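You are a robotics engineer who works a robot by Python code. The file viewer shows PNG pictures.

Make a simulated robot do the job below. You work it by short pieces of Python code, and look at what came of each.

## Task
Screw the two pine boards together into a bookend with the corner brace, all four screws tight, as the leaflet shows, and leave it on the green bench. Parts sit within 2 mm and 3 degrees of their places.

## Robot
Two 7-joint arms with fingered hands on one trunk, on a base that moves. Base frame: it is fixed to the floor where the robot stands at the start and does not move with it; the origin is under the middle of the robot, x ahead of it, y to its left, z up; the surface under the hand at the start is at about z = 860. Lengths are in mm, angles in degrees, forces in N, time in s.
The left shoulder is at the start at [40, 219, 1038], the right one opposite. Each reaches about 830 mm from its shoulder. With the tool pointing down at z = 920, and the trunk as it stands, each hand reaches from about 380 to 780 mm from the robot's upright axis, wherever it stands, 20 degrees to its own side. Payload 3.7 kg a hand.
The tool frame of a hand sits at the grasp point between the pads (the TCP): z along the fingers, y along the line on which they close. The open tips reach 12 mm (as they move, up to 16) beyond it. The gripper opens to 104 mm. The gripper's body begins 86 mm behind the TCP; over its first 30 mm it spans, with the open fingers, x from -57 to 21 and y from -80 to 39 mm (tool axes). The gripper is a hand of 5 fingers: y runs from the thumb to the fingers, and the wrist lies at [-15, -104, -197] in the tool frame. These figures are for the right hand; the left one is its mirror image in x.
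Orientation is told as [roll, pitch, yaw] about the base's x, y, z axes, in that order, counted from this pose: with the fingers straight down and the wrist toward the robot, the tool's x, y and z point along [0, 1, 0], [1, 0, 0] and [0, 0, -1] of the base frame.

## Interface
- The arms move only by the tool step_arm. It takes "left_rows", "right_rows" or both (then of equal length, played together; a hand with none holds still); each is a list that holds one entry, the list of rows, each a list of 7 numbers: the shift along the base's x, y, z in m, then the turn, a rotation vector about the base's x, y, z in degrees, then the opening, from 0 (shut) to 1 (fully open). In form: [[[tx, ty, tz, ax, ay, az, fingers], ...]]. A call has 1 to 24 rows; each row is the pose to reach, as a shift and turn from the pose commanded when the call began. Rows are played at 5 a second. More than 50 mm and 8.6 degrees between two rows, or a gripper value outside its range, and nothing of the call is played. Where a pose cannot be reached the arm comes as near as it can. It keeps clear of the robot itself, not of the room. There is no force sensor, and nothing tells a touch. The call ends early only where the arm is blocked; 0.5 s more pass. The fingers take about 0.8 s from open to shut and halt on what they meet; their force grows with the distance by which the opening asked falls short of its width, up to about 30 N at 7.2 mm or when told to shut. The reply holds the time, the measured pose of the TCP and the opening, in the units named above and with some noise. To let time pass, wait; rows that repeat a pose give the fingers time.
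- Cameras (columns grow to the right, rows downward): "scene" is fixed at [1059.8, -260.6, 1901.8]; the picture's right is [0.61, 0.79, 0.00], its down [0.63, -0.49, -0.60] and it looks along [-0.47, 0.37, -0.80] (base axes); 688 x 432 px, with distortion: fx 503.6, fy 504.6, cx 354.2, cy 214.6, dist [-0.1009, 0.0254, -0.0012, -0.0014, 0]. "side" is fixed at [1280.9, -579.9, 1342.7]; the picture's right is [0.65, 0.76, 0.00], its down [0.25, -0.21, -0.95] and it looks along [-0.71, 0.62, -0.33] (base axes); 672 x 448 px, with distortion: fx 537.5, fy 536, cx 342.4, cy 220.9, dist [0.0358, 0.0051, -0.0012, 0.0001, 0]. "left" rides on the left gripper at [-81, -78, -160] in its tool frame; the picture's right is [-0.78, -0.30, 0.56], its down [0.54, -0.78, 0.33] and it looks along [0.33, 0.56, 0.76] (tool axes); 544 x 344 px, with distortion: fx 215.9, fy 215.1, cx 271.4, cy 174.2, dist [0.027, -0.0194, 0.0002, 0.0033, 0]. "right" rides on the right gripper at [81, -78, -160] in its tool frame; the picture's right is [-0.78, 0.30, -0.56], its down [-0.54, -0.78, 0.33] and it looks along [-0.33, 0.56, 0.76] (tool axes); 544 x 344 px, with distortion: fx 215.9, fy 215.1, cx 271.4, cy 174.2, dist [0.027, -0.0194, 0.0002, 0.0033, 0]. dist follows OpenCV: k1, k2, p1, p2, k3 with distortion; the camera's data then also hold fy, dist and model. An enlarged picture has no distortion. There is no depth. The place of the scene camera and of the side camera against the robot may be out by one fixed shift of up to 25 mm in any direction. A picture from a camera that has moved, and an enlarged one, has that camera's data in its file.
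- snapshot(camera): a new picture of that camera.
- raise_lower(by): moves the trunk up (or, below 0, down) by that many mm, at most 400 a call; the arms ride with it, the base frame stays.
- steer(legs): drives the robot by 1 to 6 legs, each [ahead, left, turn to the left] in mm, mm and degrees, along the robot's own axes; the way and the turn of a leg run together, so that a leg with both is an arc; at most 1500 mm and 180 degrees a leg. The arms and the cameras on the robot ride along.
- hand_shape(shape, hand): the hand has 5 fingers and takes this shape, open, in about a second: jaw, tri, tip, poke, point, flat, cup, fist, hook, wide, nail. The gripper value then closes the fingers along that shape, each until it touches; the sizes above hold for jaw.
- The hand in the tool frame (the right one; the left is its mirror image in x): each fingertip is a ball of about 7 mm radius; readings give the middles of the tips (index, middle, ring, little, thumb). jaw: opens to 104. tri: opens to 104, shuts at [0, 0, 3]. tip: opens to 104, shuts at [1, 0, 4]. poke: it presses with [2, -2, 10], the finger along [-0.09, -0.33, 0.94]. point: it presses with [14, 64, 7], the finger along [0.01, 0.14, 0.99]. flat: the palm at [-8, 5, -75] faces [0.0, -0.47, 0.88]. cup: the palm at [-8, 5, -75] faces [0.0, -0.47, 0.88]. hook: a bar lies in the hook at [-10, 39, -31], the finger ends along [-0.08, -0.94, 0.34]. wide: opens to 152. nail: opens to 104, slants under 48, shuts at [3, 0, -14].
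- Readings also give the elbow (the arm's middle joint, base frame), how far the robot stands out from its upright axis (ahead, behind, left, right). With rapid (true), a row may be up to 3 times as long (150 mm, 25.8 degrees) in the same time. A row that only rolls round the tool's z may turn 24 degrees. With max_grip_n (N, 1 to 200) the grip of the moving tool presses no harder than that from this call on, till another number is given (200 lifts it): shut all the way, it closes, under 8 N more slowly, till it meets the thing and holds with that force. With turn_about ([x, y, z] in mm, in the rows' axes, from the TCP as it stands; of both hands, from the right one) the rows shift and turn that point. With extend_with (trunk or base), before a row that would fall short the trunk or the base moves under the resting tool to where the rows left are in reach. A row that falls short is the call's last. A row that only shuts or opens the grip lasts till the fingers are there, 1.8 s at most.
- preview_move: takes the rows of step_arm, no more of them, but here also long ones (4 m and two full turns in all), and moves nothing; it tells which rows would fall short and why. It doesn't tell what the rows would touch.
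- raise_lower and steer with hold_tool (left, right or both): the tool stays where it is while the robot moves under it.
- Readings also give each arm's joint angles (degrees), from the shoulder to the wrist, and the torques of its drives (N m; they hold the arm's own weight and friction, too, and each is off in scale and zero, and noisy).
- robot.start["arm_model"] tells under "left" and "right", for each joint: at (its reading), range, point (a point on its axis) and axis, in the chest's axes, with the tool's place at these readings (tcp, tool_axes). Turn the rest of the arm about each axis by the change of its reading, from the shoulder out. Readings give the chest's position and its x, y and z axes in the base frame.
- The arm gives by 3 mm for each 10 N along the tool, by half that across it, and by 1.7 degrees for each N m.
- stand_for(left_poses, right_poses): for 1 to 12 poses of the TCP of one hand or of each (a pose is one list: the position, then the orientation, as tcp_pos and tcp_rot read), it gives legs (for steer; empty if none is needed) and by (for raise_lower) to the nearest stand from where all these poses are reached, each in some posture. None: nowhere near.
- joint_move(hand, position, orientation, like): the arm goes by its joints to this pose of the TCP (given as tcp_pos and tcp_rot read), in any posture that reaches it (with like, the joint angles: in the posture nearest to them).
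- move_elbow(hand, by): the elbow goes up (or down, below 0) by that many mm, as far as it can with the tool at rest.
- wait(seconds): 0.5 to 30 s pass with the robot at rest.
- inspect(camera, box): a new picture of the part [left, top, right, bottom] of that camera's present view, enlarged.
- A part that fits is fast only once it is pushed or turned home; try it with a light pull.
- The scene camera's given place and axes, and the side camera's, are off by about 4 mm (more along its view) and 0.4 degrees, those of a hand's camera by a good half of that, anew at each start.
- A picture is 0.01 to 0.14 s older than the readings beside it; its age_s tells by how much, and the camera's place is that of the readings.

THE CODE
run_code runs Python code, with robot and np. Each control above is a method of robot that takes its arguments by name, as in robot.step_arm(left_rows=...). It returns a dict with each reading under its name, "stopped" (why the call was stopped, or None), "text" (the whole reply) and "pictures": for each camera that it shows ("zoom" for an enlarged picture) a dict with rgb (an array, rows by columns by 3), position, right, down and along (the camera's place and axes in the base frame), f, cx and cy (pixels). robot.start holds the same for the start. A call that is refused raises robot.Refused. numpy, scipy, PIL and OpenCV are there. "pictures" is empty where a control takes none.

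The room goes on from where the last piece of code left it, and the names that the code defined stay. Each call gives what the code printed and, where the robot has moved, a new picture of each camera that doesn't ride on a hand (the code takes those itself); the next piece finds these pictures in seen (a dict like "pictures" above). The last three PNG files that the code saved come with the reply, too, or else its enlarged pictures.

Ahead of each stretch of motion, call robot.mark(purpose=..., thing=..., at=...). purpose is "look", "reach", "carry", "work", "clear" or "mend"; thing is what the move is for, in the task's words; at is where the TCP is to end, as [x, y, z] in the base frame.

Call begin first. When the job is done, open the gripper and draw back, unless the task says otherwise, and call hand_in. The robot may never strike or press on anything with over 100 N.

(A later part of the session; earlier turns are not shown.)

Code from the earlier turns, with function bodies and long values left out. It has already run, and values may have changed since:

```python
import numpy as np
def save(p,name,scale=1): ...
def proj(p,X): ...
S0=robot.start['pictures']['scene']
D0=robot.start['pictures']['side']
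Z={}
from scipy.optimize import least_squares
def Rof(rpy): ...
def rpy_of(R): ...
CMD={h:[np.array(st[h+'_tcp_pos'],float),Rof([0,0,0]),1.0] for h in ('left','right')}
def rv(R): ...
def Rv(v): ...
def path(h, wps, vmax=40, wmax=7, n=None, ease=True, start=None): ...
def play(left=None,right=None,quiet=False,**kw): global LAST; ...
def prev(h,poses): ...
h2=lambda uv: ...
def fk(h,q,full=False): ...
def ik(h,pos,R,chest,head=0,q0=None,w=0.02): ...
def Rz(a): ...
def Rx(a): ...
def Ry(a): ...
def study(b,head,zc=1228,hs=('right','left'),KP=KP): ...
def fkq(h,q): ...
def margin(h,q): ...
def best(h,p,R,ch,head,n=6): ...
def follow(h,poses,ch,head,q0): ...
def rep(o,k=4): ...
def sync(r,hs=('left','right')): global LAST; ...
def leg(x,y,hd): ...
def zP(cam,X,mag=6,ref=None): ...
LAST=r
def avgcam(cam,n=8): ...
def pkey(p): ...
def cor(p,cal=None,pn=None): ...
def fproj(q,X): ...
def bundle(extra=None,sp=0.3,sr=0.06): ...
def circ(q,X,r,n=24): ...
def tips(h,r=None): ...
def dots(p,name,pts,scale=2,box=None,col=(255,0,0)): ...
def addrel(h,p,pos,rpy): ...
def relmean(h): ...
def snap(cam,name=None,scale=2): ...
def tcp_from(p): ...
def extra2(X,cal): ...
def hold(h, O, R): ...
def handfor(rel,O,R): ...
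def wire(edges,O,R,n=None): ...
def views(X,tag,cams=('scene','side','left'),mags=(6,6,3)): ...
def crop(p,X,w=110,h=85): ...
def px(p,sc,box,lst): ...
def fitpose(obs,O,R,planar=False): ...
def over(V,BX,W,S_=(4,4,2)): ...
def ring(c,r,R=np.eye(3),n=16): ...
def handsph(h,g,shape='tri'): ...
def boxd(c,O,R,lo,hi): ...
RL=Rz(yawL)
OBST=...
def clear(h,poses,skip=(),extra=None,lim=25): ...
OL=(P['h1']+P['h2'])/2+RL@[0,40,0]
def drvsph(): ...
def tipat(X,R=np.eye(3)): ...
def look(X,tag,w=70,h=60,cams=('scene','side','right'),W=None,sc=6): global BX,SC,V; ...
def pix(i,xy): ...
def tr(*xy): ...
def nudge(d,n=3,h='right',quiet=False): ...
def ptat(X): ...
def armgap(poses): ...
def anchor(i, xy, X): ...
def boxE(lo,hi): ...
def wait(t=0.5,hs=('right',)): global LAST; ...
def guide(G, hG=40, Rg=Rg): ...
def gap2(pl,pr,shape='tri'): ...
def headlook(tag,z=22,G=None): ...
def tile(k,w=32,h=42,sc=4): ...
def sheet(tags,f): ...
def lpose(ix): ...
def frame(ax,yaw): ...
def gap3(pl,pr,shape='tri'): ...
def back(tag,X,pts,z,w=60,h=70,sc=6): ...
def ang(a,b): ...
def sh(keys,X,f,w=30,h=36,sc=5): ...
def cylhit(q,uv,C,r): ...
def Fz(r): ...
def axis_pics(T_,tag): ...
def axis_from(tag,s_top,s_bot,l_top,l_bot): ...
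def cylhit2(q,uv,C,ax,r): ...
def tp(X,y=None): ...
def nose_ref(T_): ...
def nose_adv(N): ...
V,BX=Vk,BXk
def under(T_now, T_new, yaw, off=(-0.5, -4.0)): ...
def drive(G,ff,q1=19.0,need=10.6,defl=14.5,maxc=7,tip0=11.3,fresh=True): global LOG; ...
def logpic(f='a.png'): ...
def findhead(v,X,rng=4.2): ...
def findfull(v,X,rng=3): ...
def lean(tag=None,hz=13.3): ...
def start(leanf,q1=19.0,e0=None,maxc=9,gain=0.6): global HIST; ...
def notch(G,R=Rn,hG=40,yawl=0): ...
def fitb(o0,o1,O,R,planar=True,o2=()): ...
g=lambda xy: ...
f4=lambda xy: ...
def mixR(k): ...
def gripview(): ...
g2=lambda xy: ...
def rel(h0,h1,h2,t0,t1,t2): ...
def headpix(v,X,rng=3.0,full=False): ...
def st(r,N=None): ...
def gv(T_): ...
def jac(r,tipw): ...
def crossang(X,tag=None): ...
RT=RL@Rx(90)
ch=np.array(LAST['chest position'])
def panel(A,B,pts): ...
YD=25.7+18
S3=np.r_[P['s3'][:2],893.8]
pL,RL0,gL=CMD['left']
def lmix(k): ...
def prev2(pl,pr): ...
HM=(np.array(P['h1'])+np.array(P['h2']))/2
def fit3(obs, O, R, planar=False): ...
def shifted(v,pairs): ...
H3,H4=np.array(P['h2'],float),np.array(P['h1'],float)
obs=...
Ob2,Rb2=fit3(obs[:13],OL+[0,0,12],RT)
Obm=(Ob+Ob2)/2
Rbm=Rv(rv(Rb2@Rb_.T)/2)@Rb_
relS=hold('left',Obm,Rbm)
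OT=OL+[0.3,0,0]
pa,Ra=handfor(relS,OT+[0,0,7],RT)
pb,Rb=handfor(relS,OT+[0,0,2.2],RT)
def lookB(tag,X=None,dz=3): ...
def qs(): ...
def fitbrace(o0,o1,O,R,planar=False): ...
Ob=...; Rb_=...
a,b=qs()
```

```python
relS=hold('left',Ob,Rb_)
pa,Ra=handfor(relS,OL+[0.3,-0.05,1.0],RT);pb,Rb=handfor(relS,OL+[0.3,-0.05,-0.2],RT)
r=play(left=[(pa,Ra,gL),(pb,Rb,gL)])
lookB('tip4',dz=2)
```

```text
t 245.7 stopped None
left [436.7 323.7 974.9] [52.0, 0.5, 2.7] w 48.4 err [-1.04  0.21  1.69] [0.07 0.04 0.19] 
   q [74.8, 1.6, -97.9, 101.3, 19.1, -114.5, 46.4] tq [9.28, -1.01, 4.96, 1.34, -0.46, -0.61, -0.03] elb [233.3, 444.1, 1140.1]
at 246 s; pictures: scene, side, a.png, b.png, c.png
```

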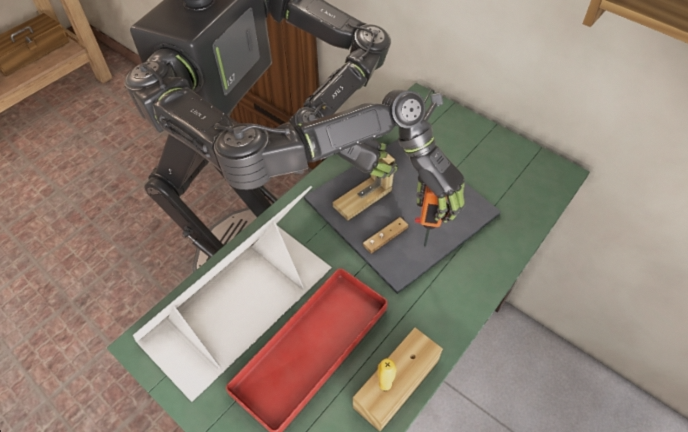

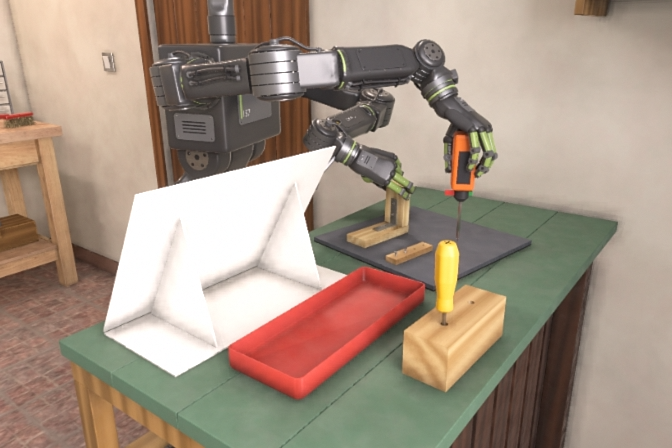

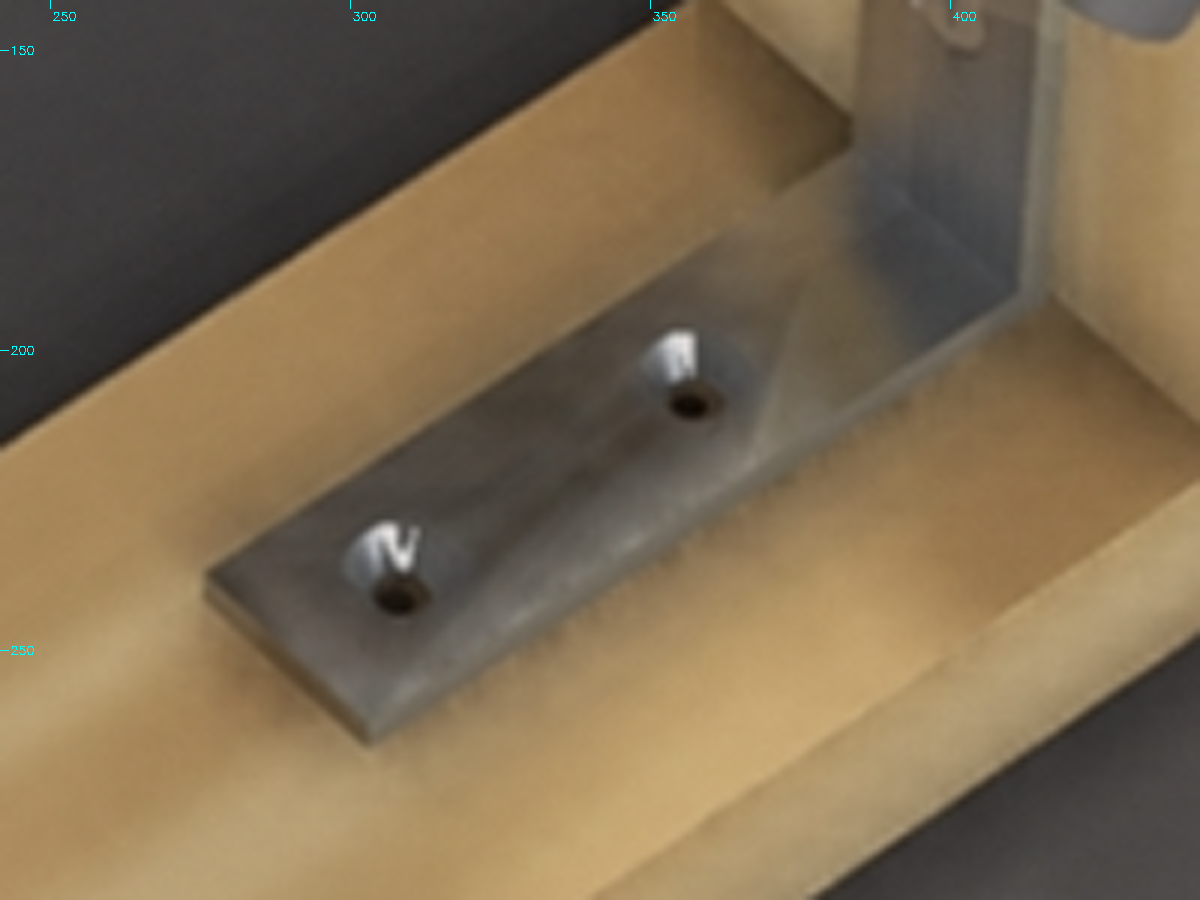

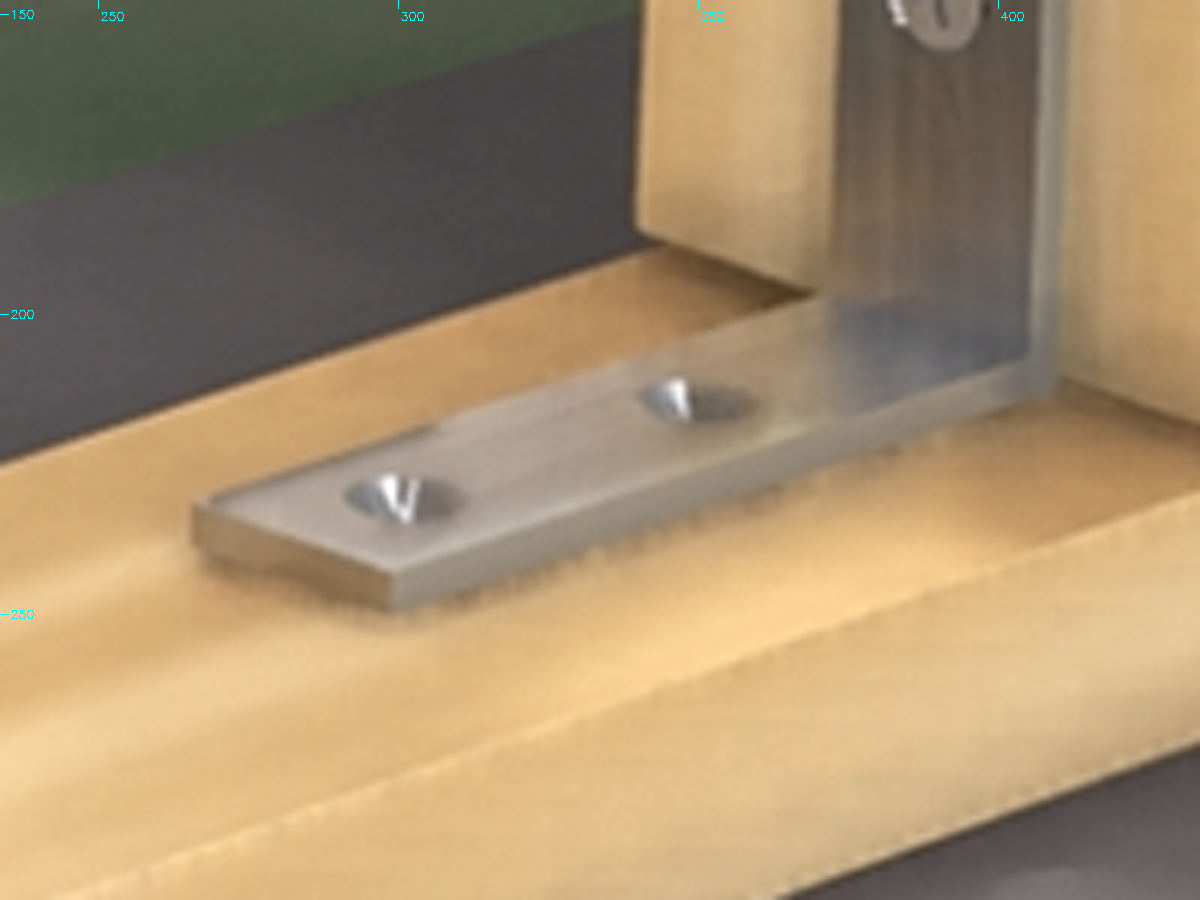

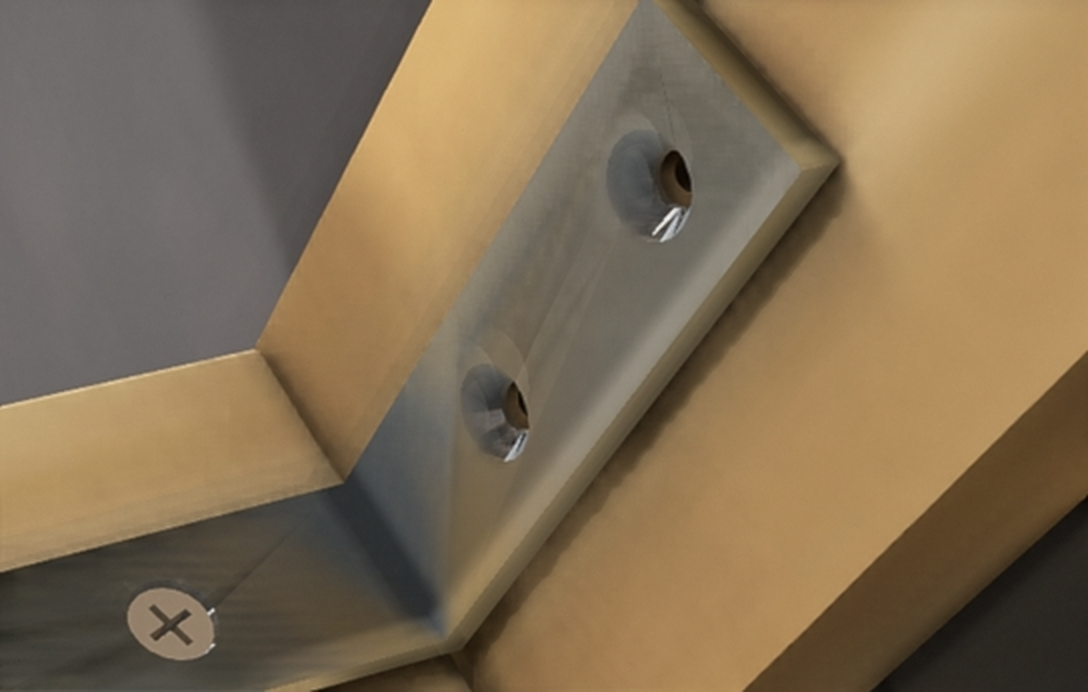

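```python
Ob,Rb_=fitbrace([((-9,3.2,65),(207,576)),((9,3.2,65),(369,719)),((9,0,65),(370,746)),((9,0,0),(1053,298)),((9,3.2,3.2),(1019,292)),((0,0.55,54),(402,595)),((0,0.55,26),(696,402))],
 [((-9,3.2,65),(194,503)),((-9,0,65),(193,546)),((9,3.2,65),(395,571)),((9,0,65),(394,613)),((9,0,0),(1057,389)),((9,3.2,3.2),(1030,357)),((0,3.2,54),(405,499)),((0,3.2,26),(698,402))],OL,RT)
OBST['long']=(OL,RL,np.array([-29,-128,-18]),np.array([29,22,0]))
OBST['short']=(OL+RL@[-1.1,0,0],RL,np.array([-29.5,0,0]),np.array([29,22,100.3]))
OBST['brace']=(OL,RL,np.array([-9,-65,0]),np.array([9,0,3.2]));OBST['brace2']=(OL,RL,np.array([-9,-3.2,0]),np.array([9,0,65]))
def Rnot(th,yaw): return Rz(yaw)@Ry(-th)@Rof([0,0,0])
gN=0.12;wN=52*gN+7
def notch2(G,th=55,yaw=22,hG=39):
    R=Rnot(th,yaw);f=Rz(yaw)@[1,0,0];mid=R@np.array([0.3,wN,3.8])
    return G+[0,0,hG]-f*6.2-mid,R
print(Rnot(55,0))
for yaw in (10,22,30):
  for G in (H3,H4):
    p,R=notch2(G,55,yaw);print(yaw,p,rpy_of(R));clear('left',[(p,R,gN)],lim=30)
  for o in best('left',p,R,ch,28.7)[:2]: print('   ',round(o[0],1),np.round(o[1]),np.round(o[3]),np.round(o[4]))
```

```text
res [ 0.3 -0.6  0.8  0.2  0.6  0.5 -0.   0.6  0.4  0.3  0.9 -0.2  0.9 -0.1 -0.4  0.1 -0.3  0.6 -0.6 -0.5 -0.6  0.3 -0.3  0.  -0.9 -0.4  0.3 -0.3 -0.5 -0.2]
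corner [ 0.47  0.55 -0.06] rot [-0.26 -0.86 -0.36]
54 [0.14 0.55 0.2 ]
26 [0.29 0.52 0.1 ]
[[ 0.    0.57  0.82]
 [ 1.    0.    0.  ]
 [ 0.    0.82 -0.57]]
10 [420.46 260.51 920.75] [  0. -55.  10.]
clearance left {'mat': (25.6, 0, [-0.0, -14.24, 2.0]), 'short': (20.2, 0, [42.0, 16.0, -52.0]), 'long': (9.0, 0, [-0.0, -14.24, 2.0]), 'brace': (11.7, 0, [-0.0, -14.24, 2.0])}
10 [419.2  288.52 920.71] [  0. -55.  10.]
clearance left {'mat': (25.6, 0, [-0.0, -14.24, 2.0]), 'short': (1.0, 0, [27.0, 22.0, -42.0]), 'long': (9.0, 0, [-0.0, -14.24, 2.0]), 'brace': (11.6, 0, [-0.0, -14.24, 2.0]), 'brace2': (7.4, 0, [9.0, 13.24, 4.0])}
    30.6 [ 13.  25. -66. 113. -67. -50.  85.] [-32. 447. 940.] [198. 265. 948.]
    30.6 [ 11.  24. -64. 113. -67. -48.  84.] [-37. 439. 937.] [198. 265. 948.]
22 [421.49 257.13 920.75] [  0. -55.  22.]
clearance left {'mat': (25.6, 0, [-0.0, -14.24, 2.0]), 'long': (9.0, 0, [-0.0, -14.24, 2.0]), 'brace': (10.9, 0, [-0.0, -14.24, 2.0])}
22 [420.23 285.14 920.71] [  0. -55.  22.]
clearance left {'mat': (25.6, 0, [-0.0, -14.24, 2.0]), 'short': (9.1, 0, [27.0, 22.0, -42.0]), 'long': (9.0, 0, [-0.0, -14.24, 2.0]), 'brace': (10.8, 0, [-0.0, -14.24, 2.0]), 'brace2': (9.1, 0, [9.0, 13.24, 4.0])}
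    34.3 [  4.  13. -59. 110. -75. -55.  79.] [-38. 370. 915.] [209. 216. 948.]
    34.3 [  2.  12. -58. 110. -76. -53.  78.] [-43. 363. 914.] [209. 216. 948.]
30 [422.57 255.03 920.75] [  0. -55.  30.]
clearance left {'mat': (25.6, 0, [-0.0, -14.24, 2.0]), 'long': (9.0, 0, [-0.0, -14.24, 2.0]), 'brace': (10.0, 0, [-0.0, -14.24, 2.0])}
30 [421.3  283.04 920.71] [  0. -55.  30.]
clearance left {'mat': (25.6, 0, [-0.0, -14.24, 2.0]), 'short': (13.5, 0, [9.0, 13.24, 4.0]), 'long': (9.0, 0, [-0.0, -14.24, 2.0]), 'brace': (10.0, 0, [-0.0, -14.24, 2.0]), 'brace2': (10.3, 0, [9.0, 13.24, 4.0])}
    34.1 [ 13.  11. -71. 106. 107.  74. -99.] [  8. 384. 922.] [222. 185. 948.]
    25.3 [  -3.    2.  -53.  106.   95.   54. -103.] [-44. 304. 909.] [222. 185. 948.]
at 246 s; pictures: none, as the robot has not moved
```

```python
pL,RL0,gL=CMD['left']
pN3,RN=notch2(H3,55,22);fN=Rz(22)@[1,0,0]
rel_=[(pL,RL0,0.56),(pL,RL0,0.72)]
def lmix(k): return Rv(rv(RN@RL0.T)*k)@RL0
WL=[(pL-RL0[:,2]*22,RL0,0.76),(pL-RL0[:,2]*46+[-4,0,0],lmix(0.06),0.74),(np.array([405,266,990.]),lmix(0.45),0.45),(pN3-fN*28+[0,0,18],lmix(0.9),0.16),(pN3-fN*8,RN,gN)]
pl=rel_+path('left',WL,vmax=30,wmax=7,start=rel_[-1]);print(len(pl))
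clear('left',pl[2:],lim=30);clear('left',pl[5:],lim=30)
rep(follow('left',pl,ch,28.7,LAST['left_joint angles']),3)
W_=[(*tipat(S3+[20,8,18],Rz(YD-1)),0),(*tipat(S3+[0,0,5],Rz(YD)),0)]
pr=path('right',W_,vmax=25);pr=[CMD['right']]*(len(pl)-len(pr))+pr
gap2(pl,pr);_=prev2(pl,pr)
```

```text
15
clearance left {'short': (3.8, 0, [-0.0, -46.52157940549424, 2.0]), 'long': (9.1, 12, [-0.0, -14.24, 2.0]), 'brace': (16.6, 12, [-0.0, -14.24, 2.0]), 'mat': (25.6, 12, [-0.0, -14.24, 2.0])}
clearance left {'long': (9.1, 9, [-0.0, -14.24, 2.0]), 'brace': (16.6, 9, [-0.0, -14.24, 2.0]), 'mat': (25.6, 9, [-0.0, -14.24, 2.0])}
   0 [  82.   -0. -105.  101.   28. -111.   54.] e0.0 elb [ 245.  442. 1177.] wr [ 341.  173. 1108.]
   3 [  98.   -9. -115.  101.   47. -104.   69.] e0.0 elb [ 263.  400. 1262.] wr [ 335.  147. 1131.]
   6 [ 103.  -10. -121.  115.   42. -104.   98.] e0.0 elb [ 262.  390. 1288.] wr [ 270.  151. 1117.]
   9 [ 102.  -15. -131.  121.   30. -110.  125.] e0.0 elb [ 269.  366. 1276.] wr [ 220.  163. 1070.]
   12 [  96.  -23. -146.  118.   22. -115.  151.] e10.5 elb [ 278.  329. 1239.] wr [ 196.  179. 1001.]
   14 [  87.  -16. -147.  111.    7. -115.  149.] e16.7 elb [ 272.  366. 1195.] wr [212. 194. 966.]
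gap (np.float64(130.7), 14, (np.int64(9), np.int64(27)))
left hand would fall short: row 13, 14, 15 (row 13: joint 2, 6 at its end (1 is at the shoulder); short by 11.0 mm and 6.0 degrees; another posture of the arm reaches the last pose; with extend_with the robot looks for a place from which the rows are in reach)
left fingertips at the last pose, as now bent (base frame): [[436.0, 255.0, 946.0], [430.0, 271.0, 946.0], [352.0, 257.0, 955.0], [343.0, 266.0, 957.0], [397.0, 249.0, 891.0]]
right fingertips at the last pose, as now bent (base frame): [[574.0, 246.0, 1042.0], [587.0, 235.0, 1042.0], [600.0, 222.0, 1046.0], [597.0, 204.0, 1060.0], [543.0, 206.0, 1046.0]]
at 246 s; pictures: scene, side
```

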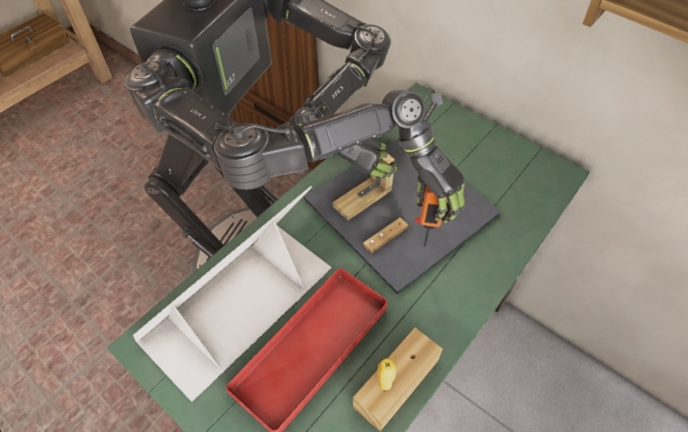

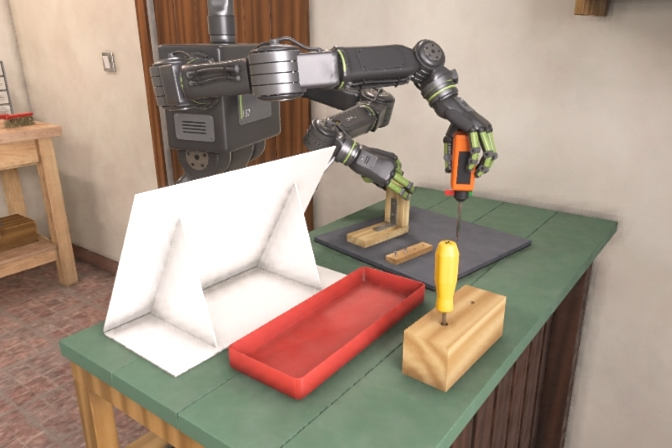

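```python
def trial(WL,show_=True):
    pl=rel_+path('left',WL,vmax=30,wmax=7.5,start=rel_[-1]);print(len(pl))
    clear('left',pl[3:],lim=15)
    if show_: rep(follow('left',pl,ch,28.7,LAST['left_joint angles']),3)
    prev('left',pl);return pl
base_=[(pL-RL0[:,2]*22,RL0,0.76),(pL-RL0[:,2]*46+[-2,0,0],Rof([46,0,2]),0.74)]
end_=[(pN3-fN*28+[0,0,18],Rof([0,-50,20]),0.16),(pN3-fN*8,RN,gN)]
plA=trial(base_+[(np.array([415,268,992.]),Rof([10,-8,0]),0.5),(np.array([402,256,960.]),Rof([-5,-32,5]),0.3)]+end_)
plB=trial(base_+[(np.array([415,268,992.]),Rof([15,-15,-10]),0.5),(np.array([402,256,960.]),Rof([-10,-38,-5]),0.3)]+end_)
```

```text
19
clearance left {'long': (9.1, 15, [-0.0, -14.24, 2.0])}
   0 [  82.   -0. -105.  101.   28. -111.   54.] e0.0 elb [ 245.  442. 1177.] wr [ 341.  173. 1108.]
   3 [  97.   -7. -113.  101.   47. -103.   67.] e0.0 elb [ 261.  408. 1259.] wr [ 340.  152. 1139.]
   6 [  95.    5. -105.  112.   44.  -93.   75.] e0.0 elb [ 236.  466. 1252.] wr [ 312.  194. 1173.]
   9 [  90.   18. -102.  123.   34.  -81.   84.] e0.0 elb [ 192.  527. 1222.] wr [ 276.  251. 1166.]
   12 [  77.   25. -110.  130.   -3.  -79.   99.] e0.0 elb [ 156.  549. 1152.] wr [ 217.  269. 1088.]
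   15 [  63.   16. -115.  124.  -28. -101.  103.] e0.0 elb [ 168.  500. 1081.] wr [ 187.  214. 1019.]
   18 [  48.   13. -110.  109.  -49. -101.   99.] e0.0 elb [ 135.  464. 1011.] wr [203. 185. 948.]
every row is in reach
left fingertips at the last pose, as now bent (base frame): [[436.0, 255.0, 946.0], [430.0, 271.0, 946.0], [352.0, 257.0, 955.0], [343.0, 266.0, 957.0], [397.0, 249.0, 891.0]]
20
clearance left {'short': (11.2, 10, [42.0, 16.0, -52.0]), 'long': (9.1, 16, [-0.0, -14.24, 2.0])}
   0 [  82.   -0. -105.  101.   28. -111.   54.] e0.0 elb [ 245.  442. 1177.] wr [ 341.  173. 1108.]
   3 [  97.   -7. -112.  101.   47. -102.   67.] e0.0 elb [ 261.  409. 1260.] wr [ 339.  152. 1142.]
   6 [  96.    6. -108.  117.   38.  -90.   76.] e0.0 elb [ 230.  476. 1255.] wr [ 293.  204. 1163.]
   9 [  89.   22. -108.  128.   19.  -74.   84.] e0.0 elb [ 175.  543. 1218.] wr [ 249.  270. 1142.]
   12 [  73.   35. -110.  129.  -17.  -58.   99.] e0.0 elb [ 108.  578. 1141.] wr [ 212.  314. 1066.]
   15 [  59.   26. -109.  127.  -34.  -82.   99.] e0.0 elb [ 118.  536. 1069.] wr [ 185.  254. 1021.]
   18 [  47.   14. -108.  113.  -48. -101.   96.] e0.0 elb [ 130.  468. 1010.] wr [192. 185. 966.]
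   19 [  46.   13. -109.  109.  -50. -100.   98.] e0.0 elb [ 130.  464. 1007.] wr [203. 185. 948.]
every row is in reach
left fingertips at the last pose, as now bent (base frame): [[436.0, 255.0, 946.0], [430.0, 271.0, 946.0], [352.0, 257.0, 955.0], [343.0, 266.0, 957.0], [397.0, 249.0, 891.0]]
at 246 s; pictures: scene, side
```

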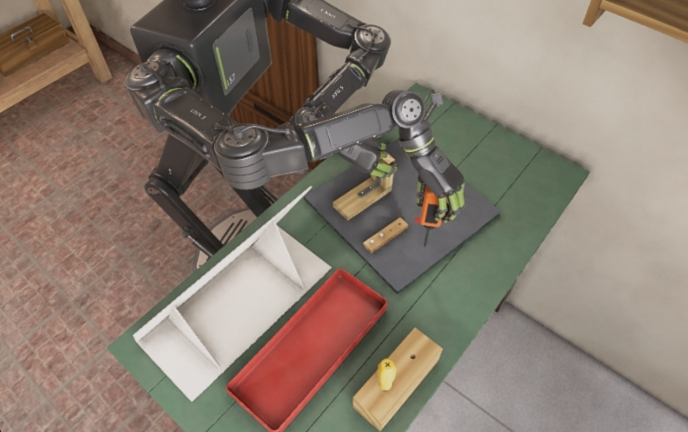

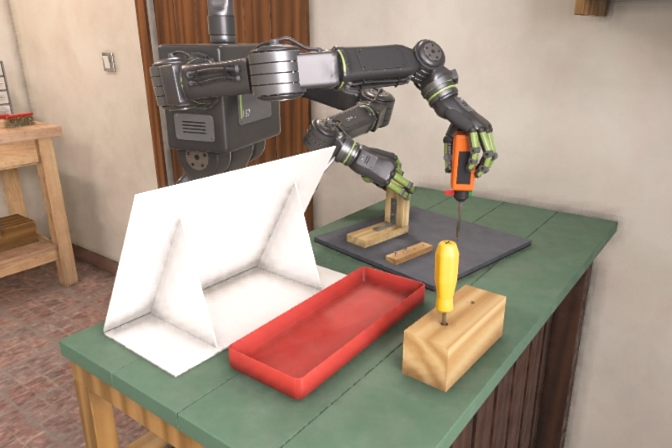

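```python
robot.mark(purpose='clear',thing='short board with the brace, standing on the long board',at=[float(v) for v in pN3-fN*8])
r=play(left=plA[:2])
lookB('tip5',dz=2)
```

```text
t 247.2 stopped None
left [436.3 323.7 974.6] [52.0, 0.6, 2.7] w 77.3 err [-1.44  0.21  1.39] [0.06 0.14 0.19] 
   q [74.8, 1.5, -97.8, 101.3, 19.2, -114.6, 46.3] tq [9.52, -1.34, 5.36, 0.84, -0.66, -0.43, -0.08] elb [233.3, 444.1, 1140.1]
at 247 s; pictures: scene, side, a.png, b.png, c.png
```

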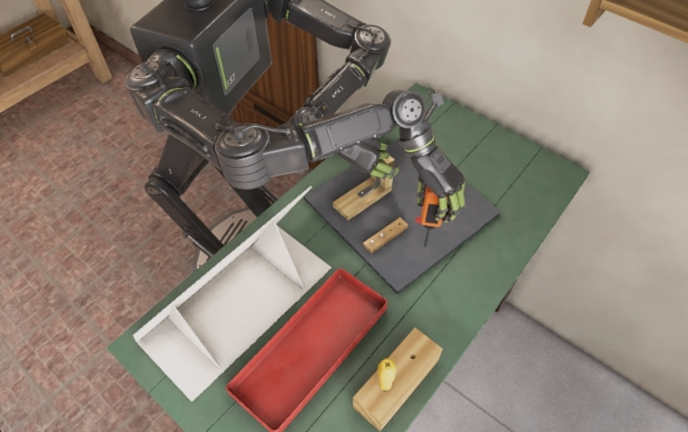

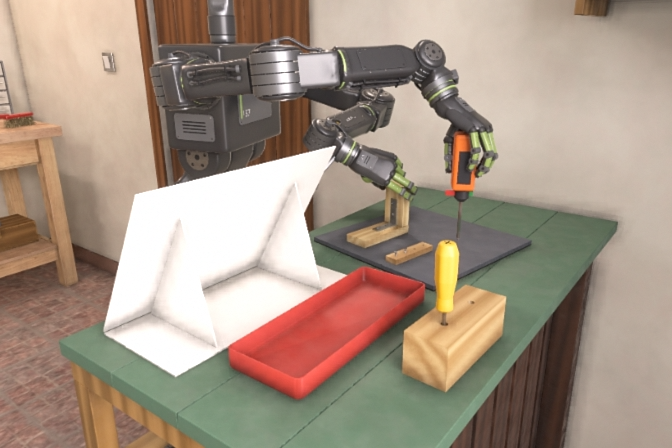

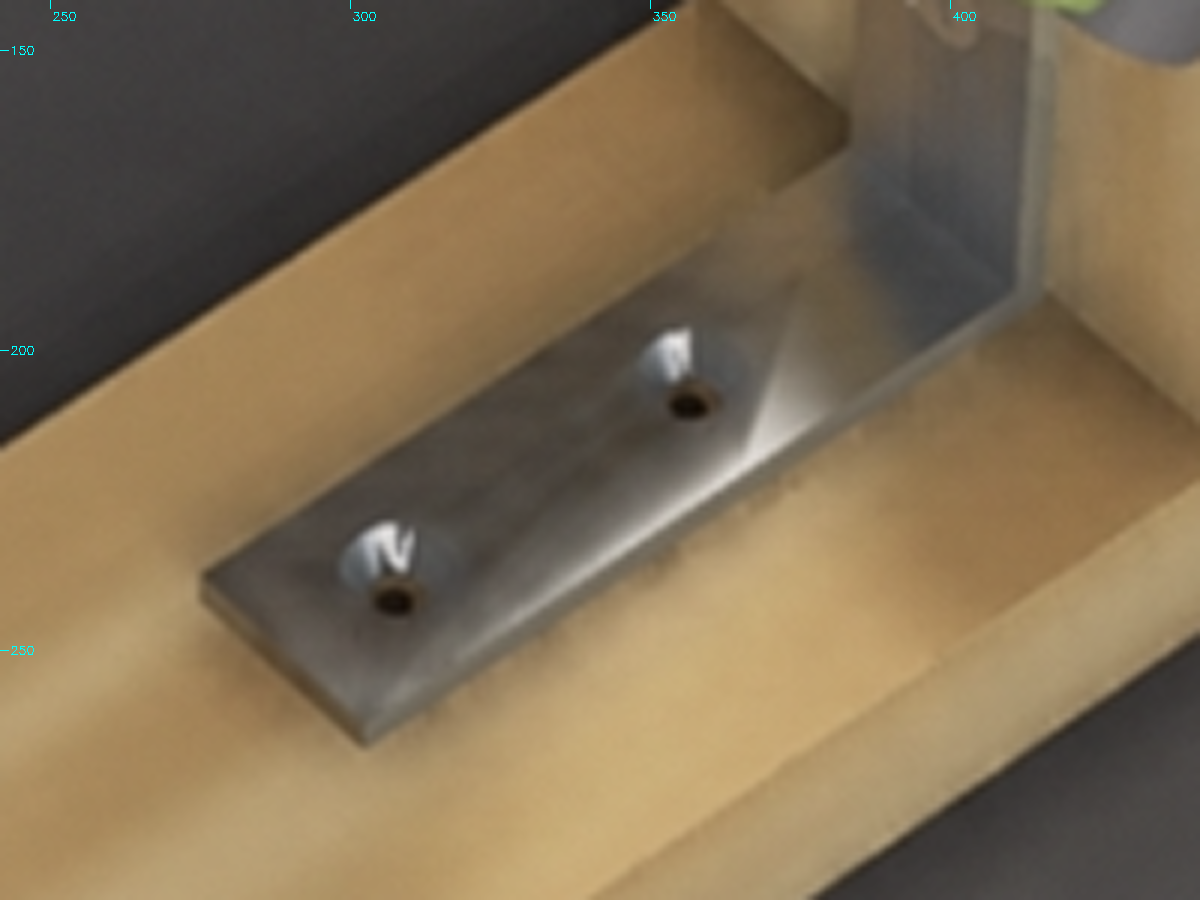

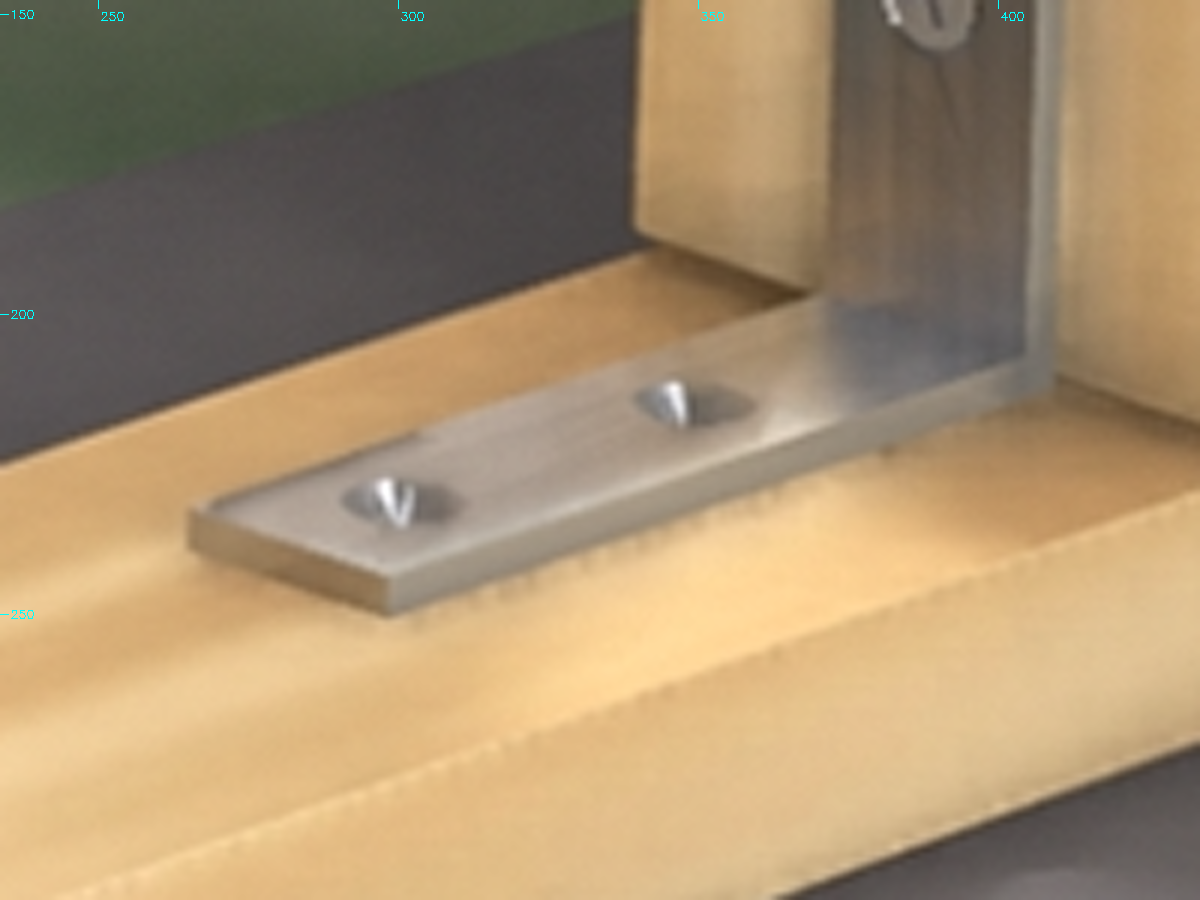

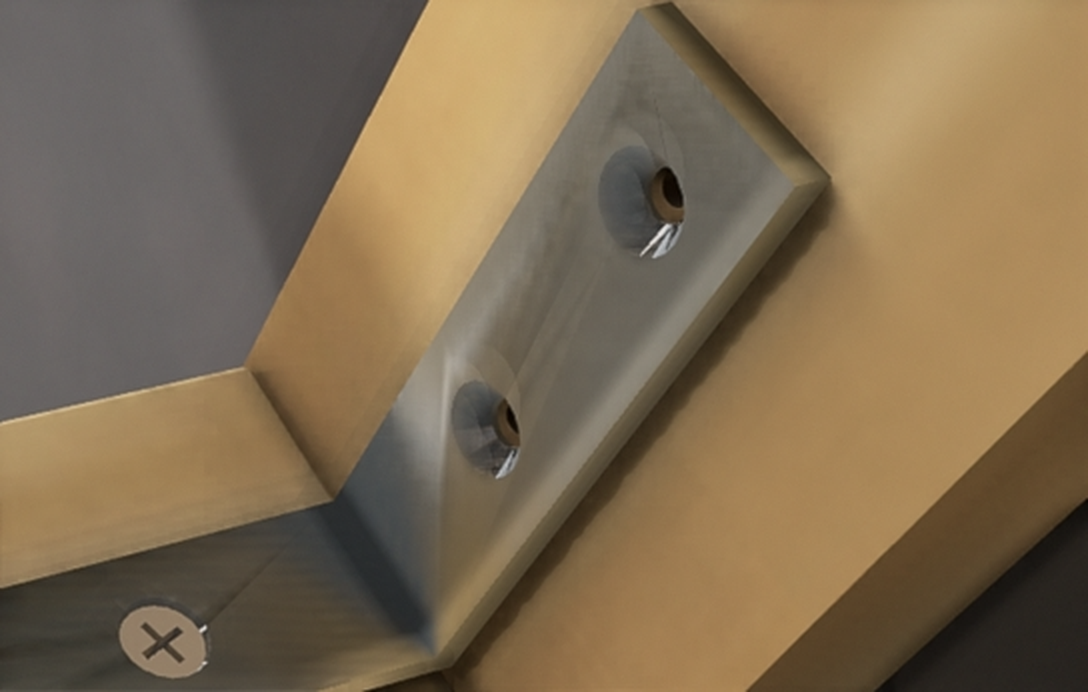

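```python
pl=plA[2:]
W_=[(*tipat(S3+[20,8,18],Rz(YD-1)),0),(*tipat(S3+[0,0,5],Rz(YD)),0)]
pr=path('right',W_,vmax=25);pr=[CMD['right']]*(len(pl)-len(pr))+pr
gap2(pl,pr);r=prev2(pl,pr)
if 'every row is in reach' in r['text']:
    robot.mark(purpose='reach',thing='third screw, with the driver; left fingers beside the outer hole as a rest',at=[float(v) for v in pr[-1][0]])
    r=play(left=pl,right=pr);print(r['left_fingertips']);st(r)
    look(S3+[0,0,3],'s3a',w=60,h=60,cams=('scene','side','right'))
```

```text
gap (np.float64(130.7), 16, (np.int64(9), np.int64(27)))
every row is in reach
left fingertips at the last pose, as now bent (base frame): [[442.0, 257.0, 955.0], [436.0, 274.0, 955.0], [356.0, 259.0, 949.0], [347.0, 267.0, 951.0], [390.0, 247.0, 882.0]]
right fingertips at the last pose, as now bent (base frame): [[574.0, 246.0, 1042.0], [587.0, 235.0, 1042.0], [600.0, 222.0, 1046.0], [597.0, 204.0, 1060.0], [543.0, 206.0, 1046.0]]
t 251.1 stopped None
left [413.8 254.6 922. ] [0.0, -55.0, 21.7] w 14.6 err [-0.28  0.47  1.25] [-0.  -0.  -0.3] 
   q [36.2, 16.0, -97.4, 109.2, -58.3, -90.8, 91.4] tq [6.02, -1.58, 3.29, 3.97, -0.81, -0.06, -0.15] elb [85.2, 455.4, 973.4]
right [ 561.3  234.9 1045.1] [-4.4, 0.4, 21.2] w 28.7 err [-1.73  0.21  2.23] [0.13 0.26 0.02] 
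   q [96.2, 35.6, -94.2, 105.6, -122.2, 84.2, -101.7] tq [17.19, -0.26, 7.32, 0.07, -0.99, 0.08, 0.01] elb [483.1, -95.3, 1253.4]
[[-7.6, 10.4, 3.1], [9.1, 10.9, 2.4], [25.1, -6.4, -56.6], [36.4, -7.9, -62.7], [-0.7, -8.2, 0.6]]
t 251.1 F 4 [561.3, 234.9, 1045.1] [-4.4, 0.4, 21.2] [-0.99, 0.08, 0.01] twist 26 thumb [-19.8, -27.5, 0.0]
at 251 s; pictures: scene, side, a.png, b.png, c.png
```

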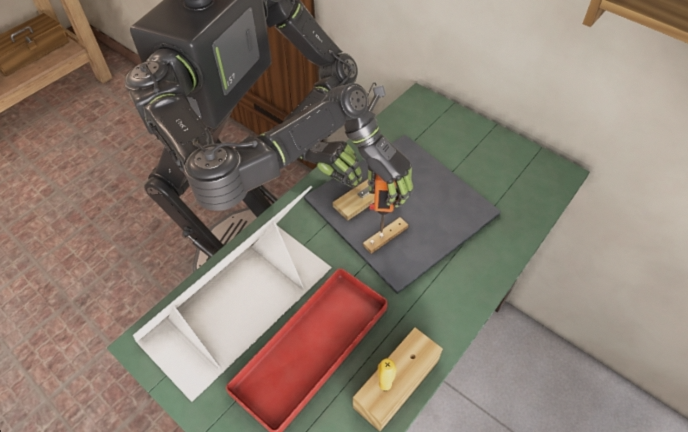

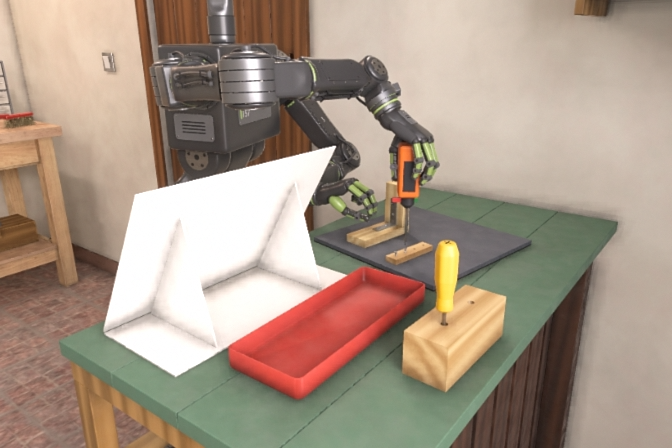

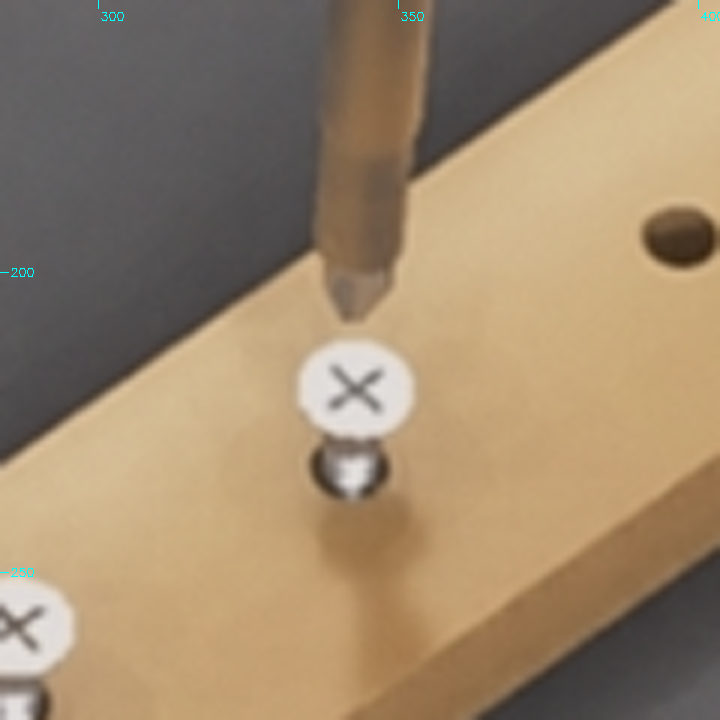

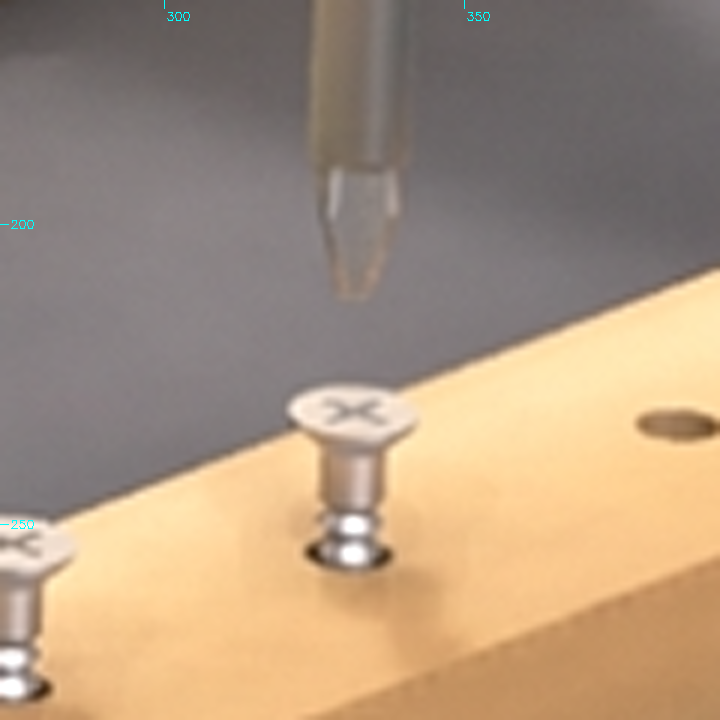

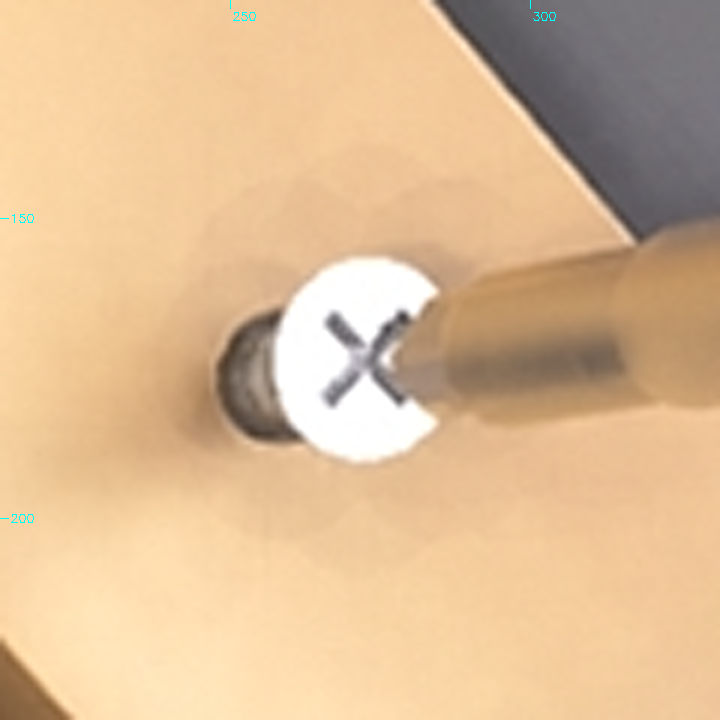

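```python
H_,T_=rel((356,389),(353,411),(367,359),(350,318),(355,298),(405,362))
pq,Rq,_=CMD['right'];d_=H_-T_
ps=pq+np.r_[d_[:2],d_[2]-2.6]
r=play(right=[(pq+np.r_[d_[:2],d_[2]*0.7],Rq,0),(ps,Rq,0)],quiet=True);st(r)
look(S3+[0,0,3],'s3b',w=60,h=60,cams=('scene','side','right'))
```

```text
head [565.56 219.04 894.43] [0.4, 0.6, 0.7] tip [564.36 219.51 901.09] [0.3, 0.4, 0.2] d [-1.2   0.47  6.66]
t 251.8 F 4 [562.4, 234.8, 1036.4] [-4.4, 0.5, 21.1] [-1.05, -0.02, 0.01] twist 26 thumb [-19.8, -27.5, 0.0]
at 252 s; pictures: scene, side, a.png, b.png, c.png
```

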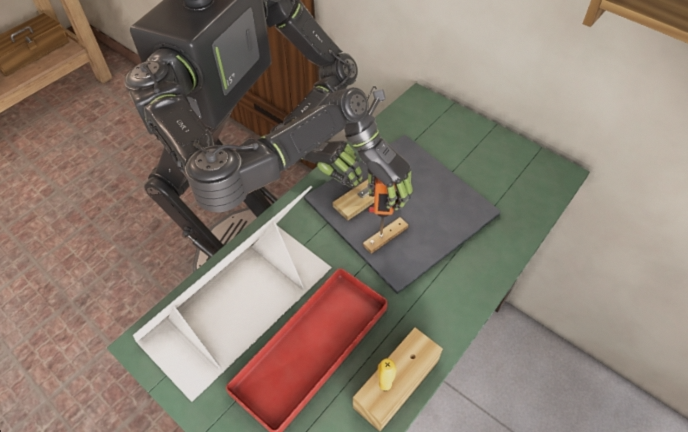

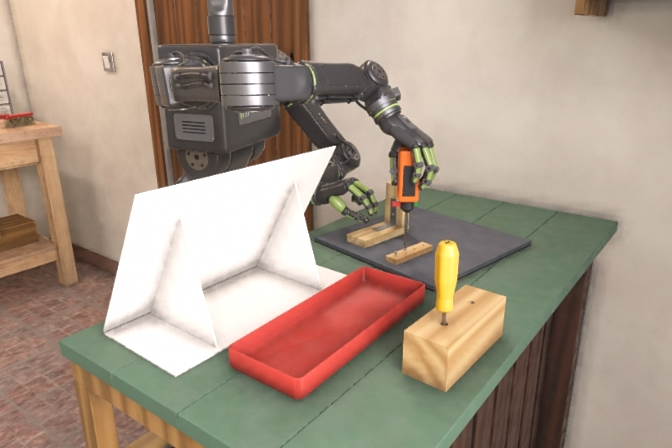

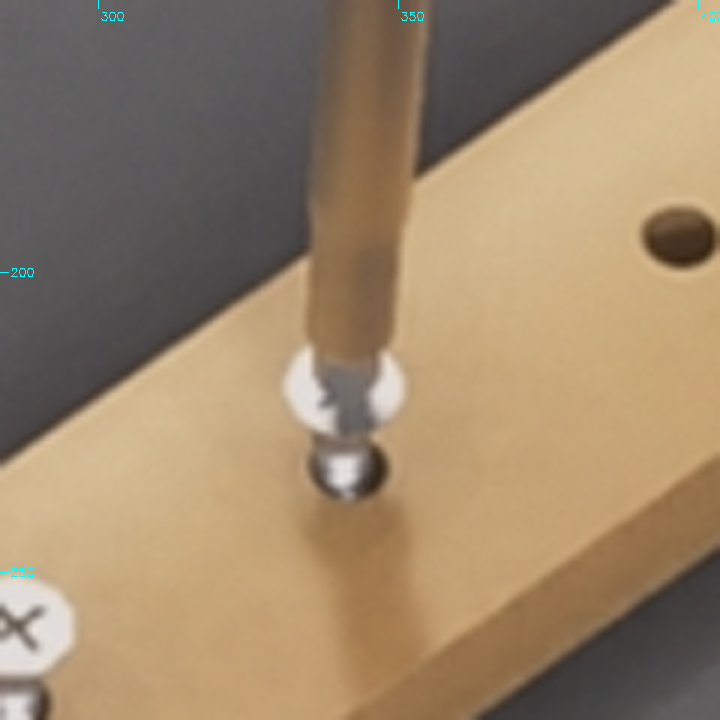

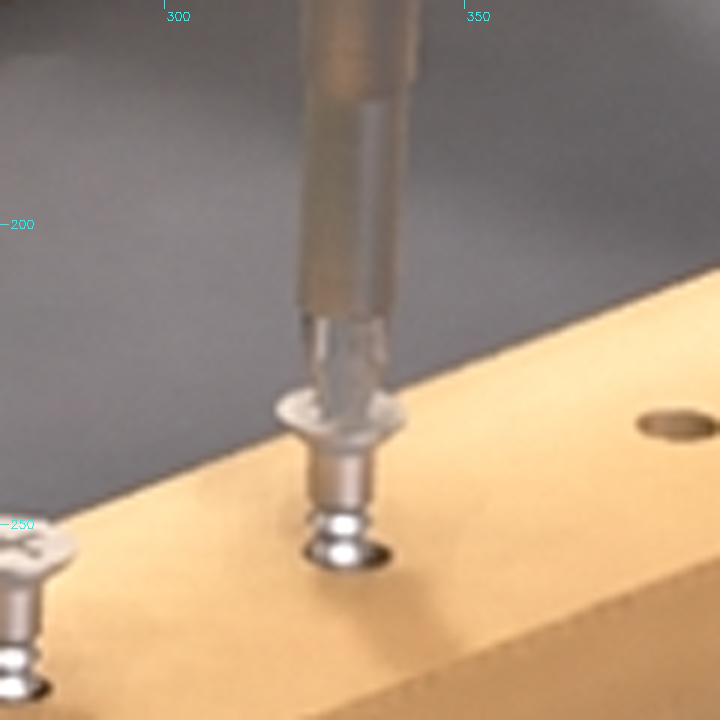

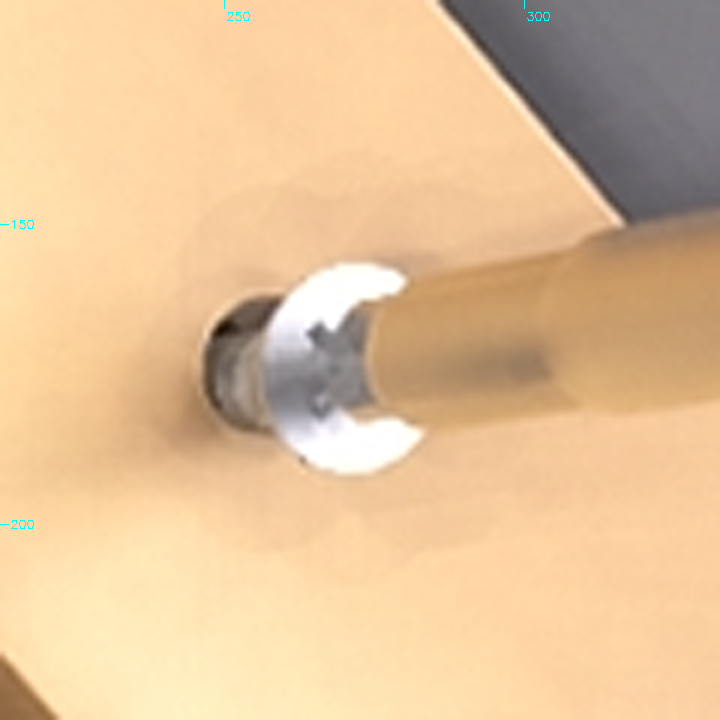

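```python
Ts=S3+[-0.3,-0.8,-1.9]
GV=[zP('side',Ts+[0,0,115],4,D0),zP('scene',Ts+[0,0,105],4,S0),zP('left',Ts+[0,0,60],2)];save(GV[0],'a.png',2);save(GV[1],'b.png',2);save(GV[2],'c.png',2)
```

```text
at 252 s; pictures: a.png, b.png, c.png
```

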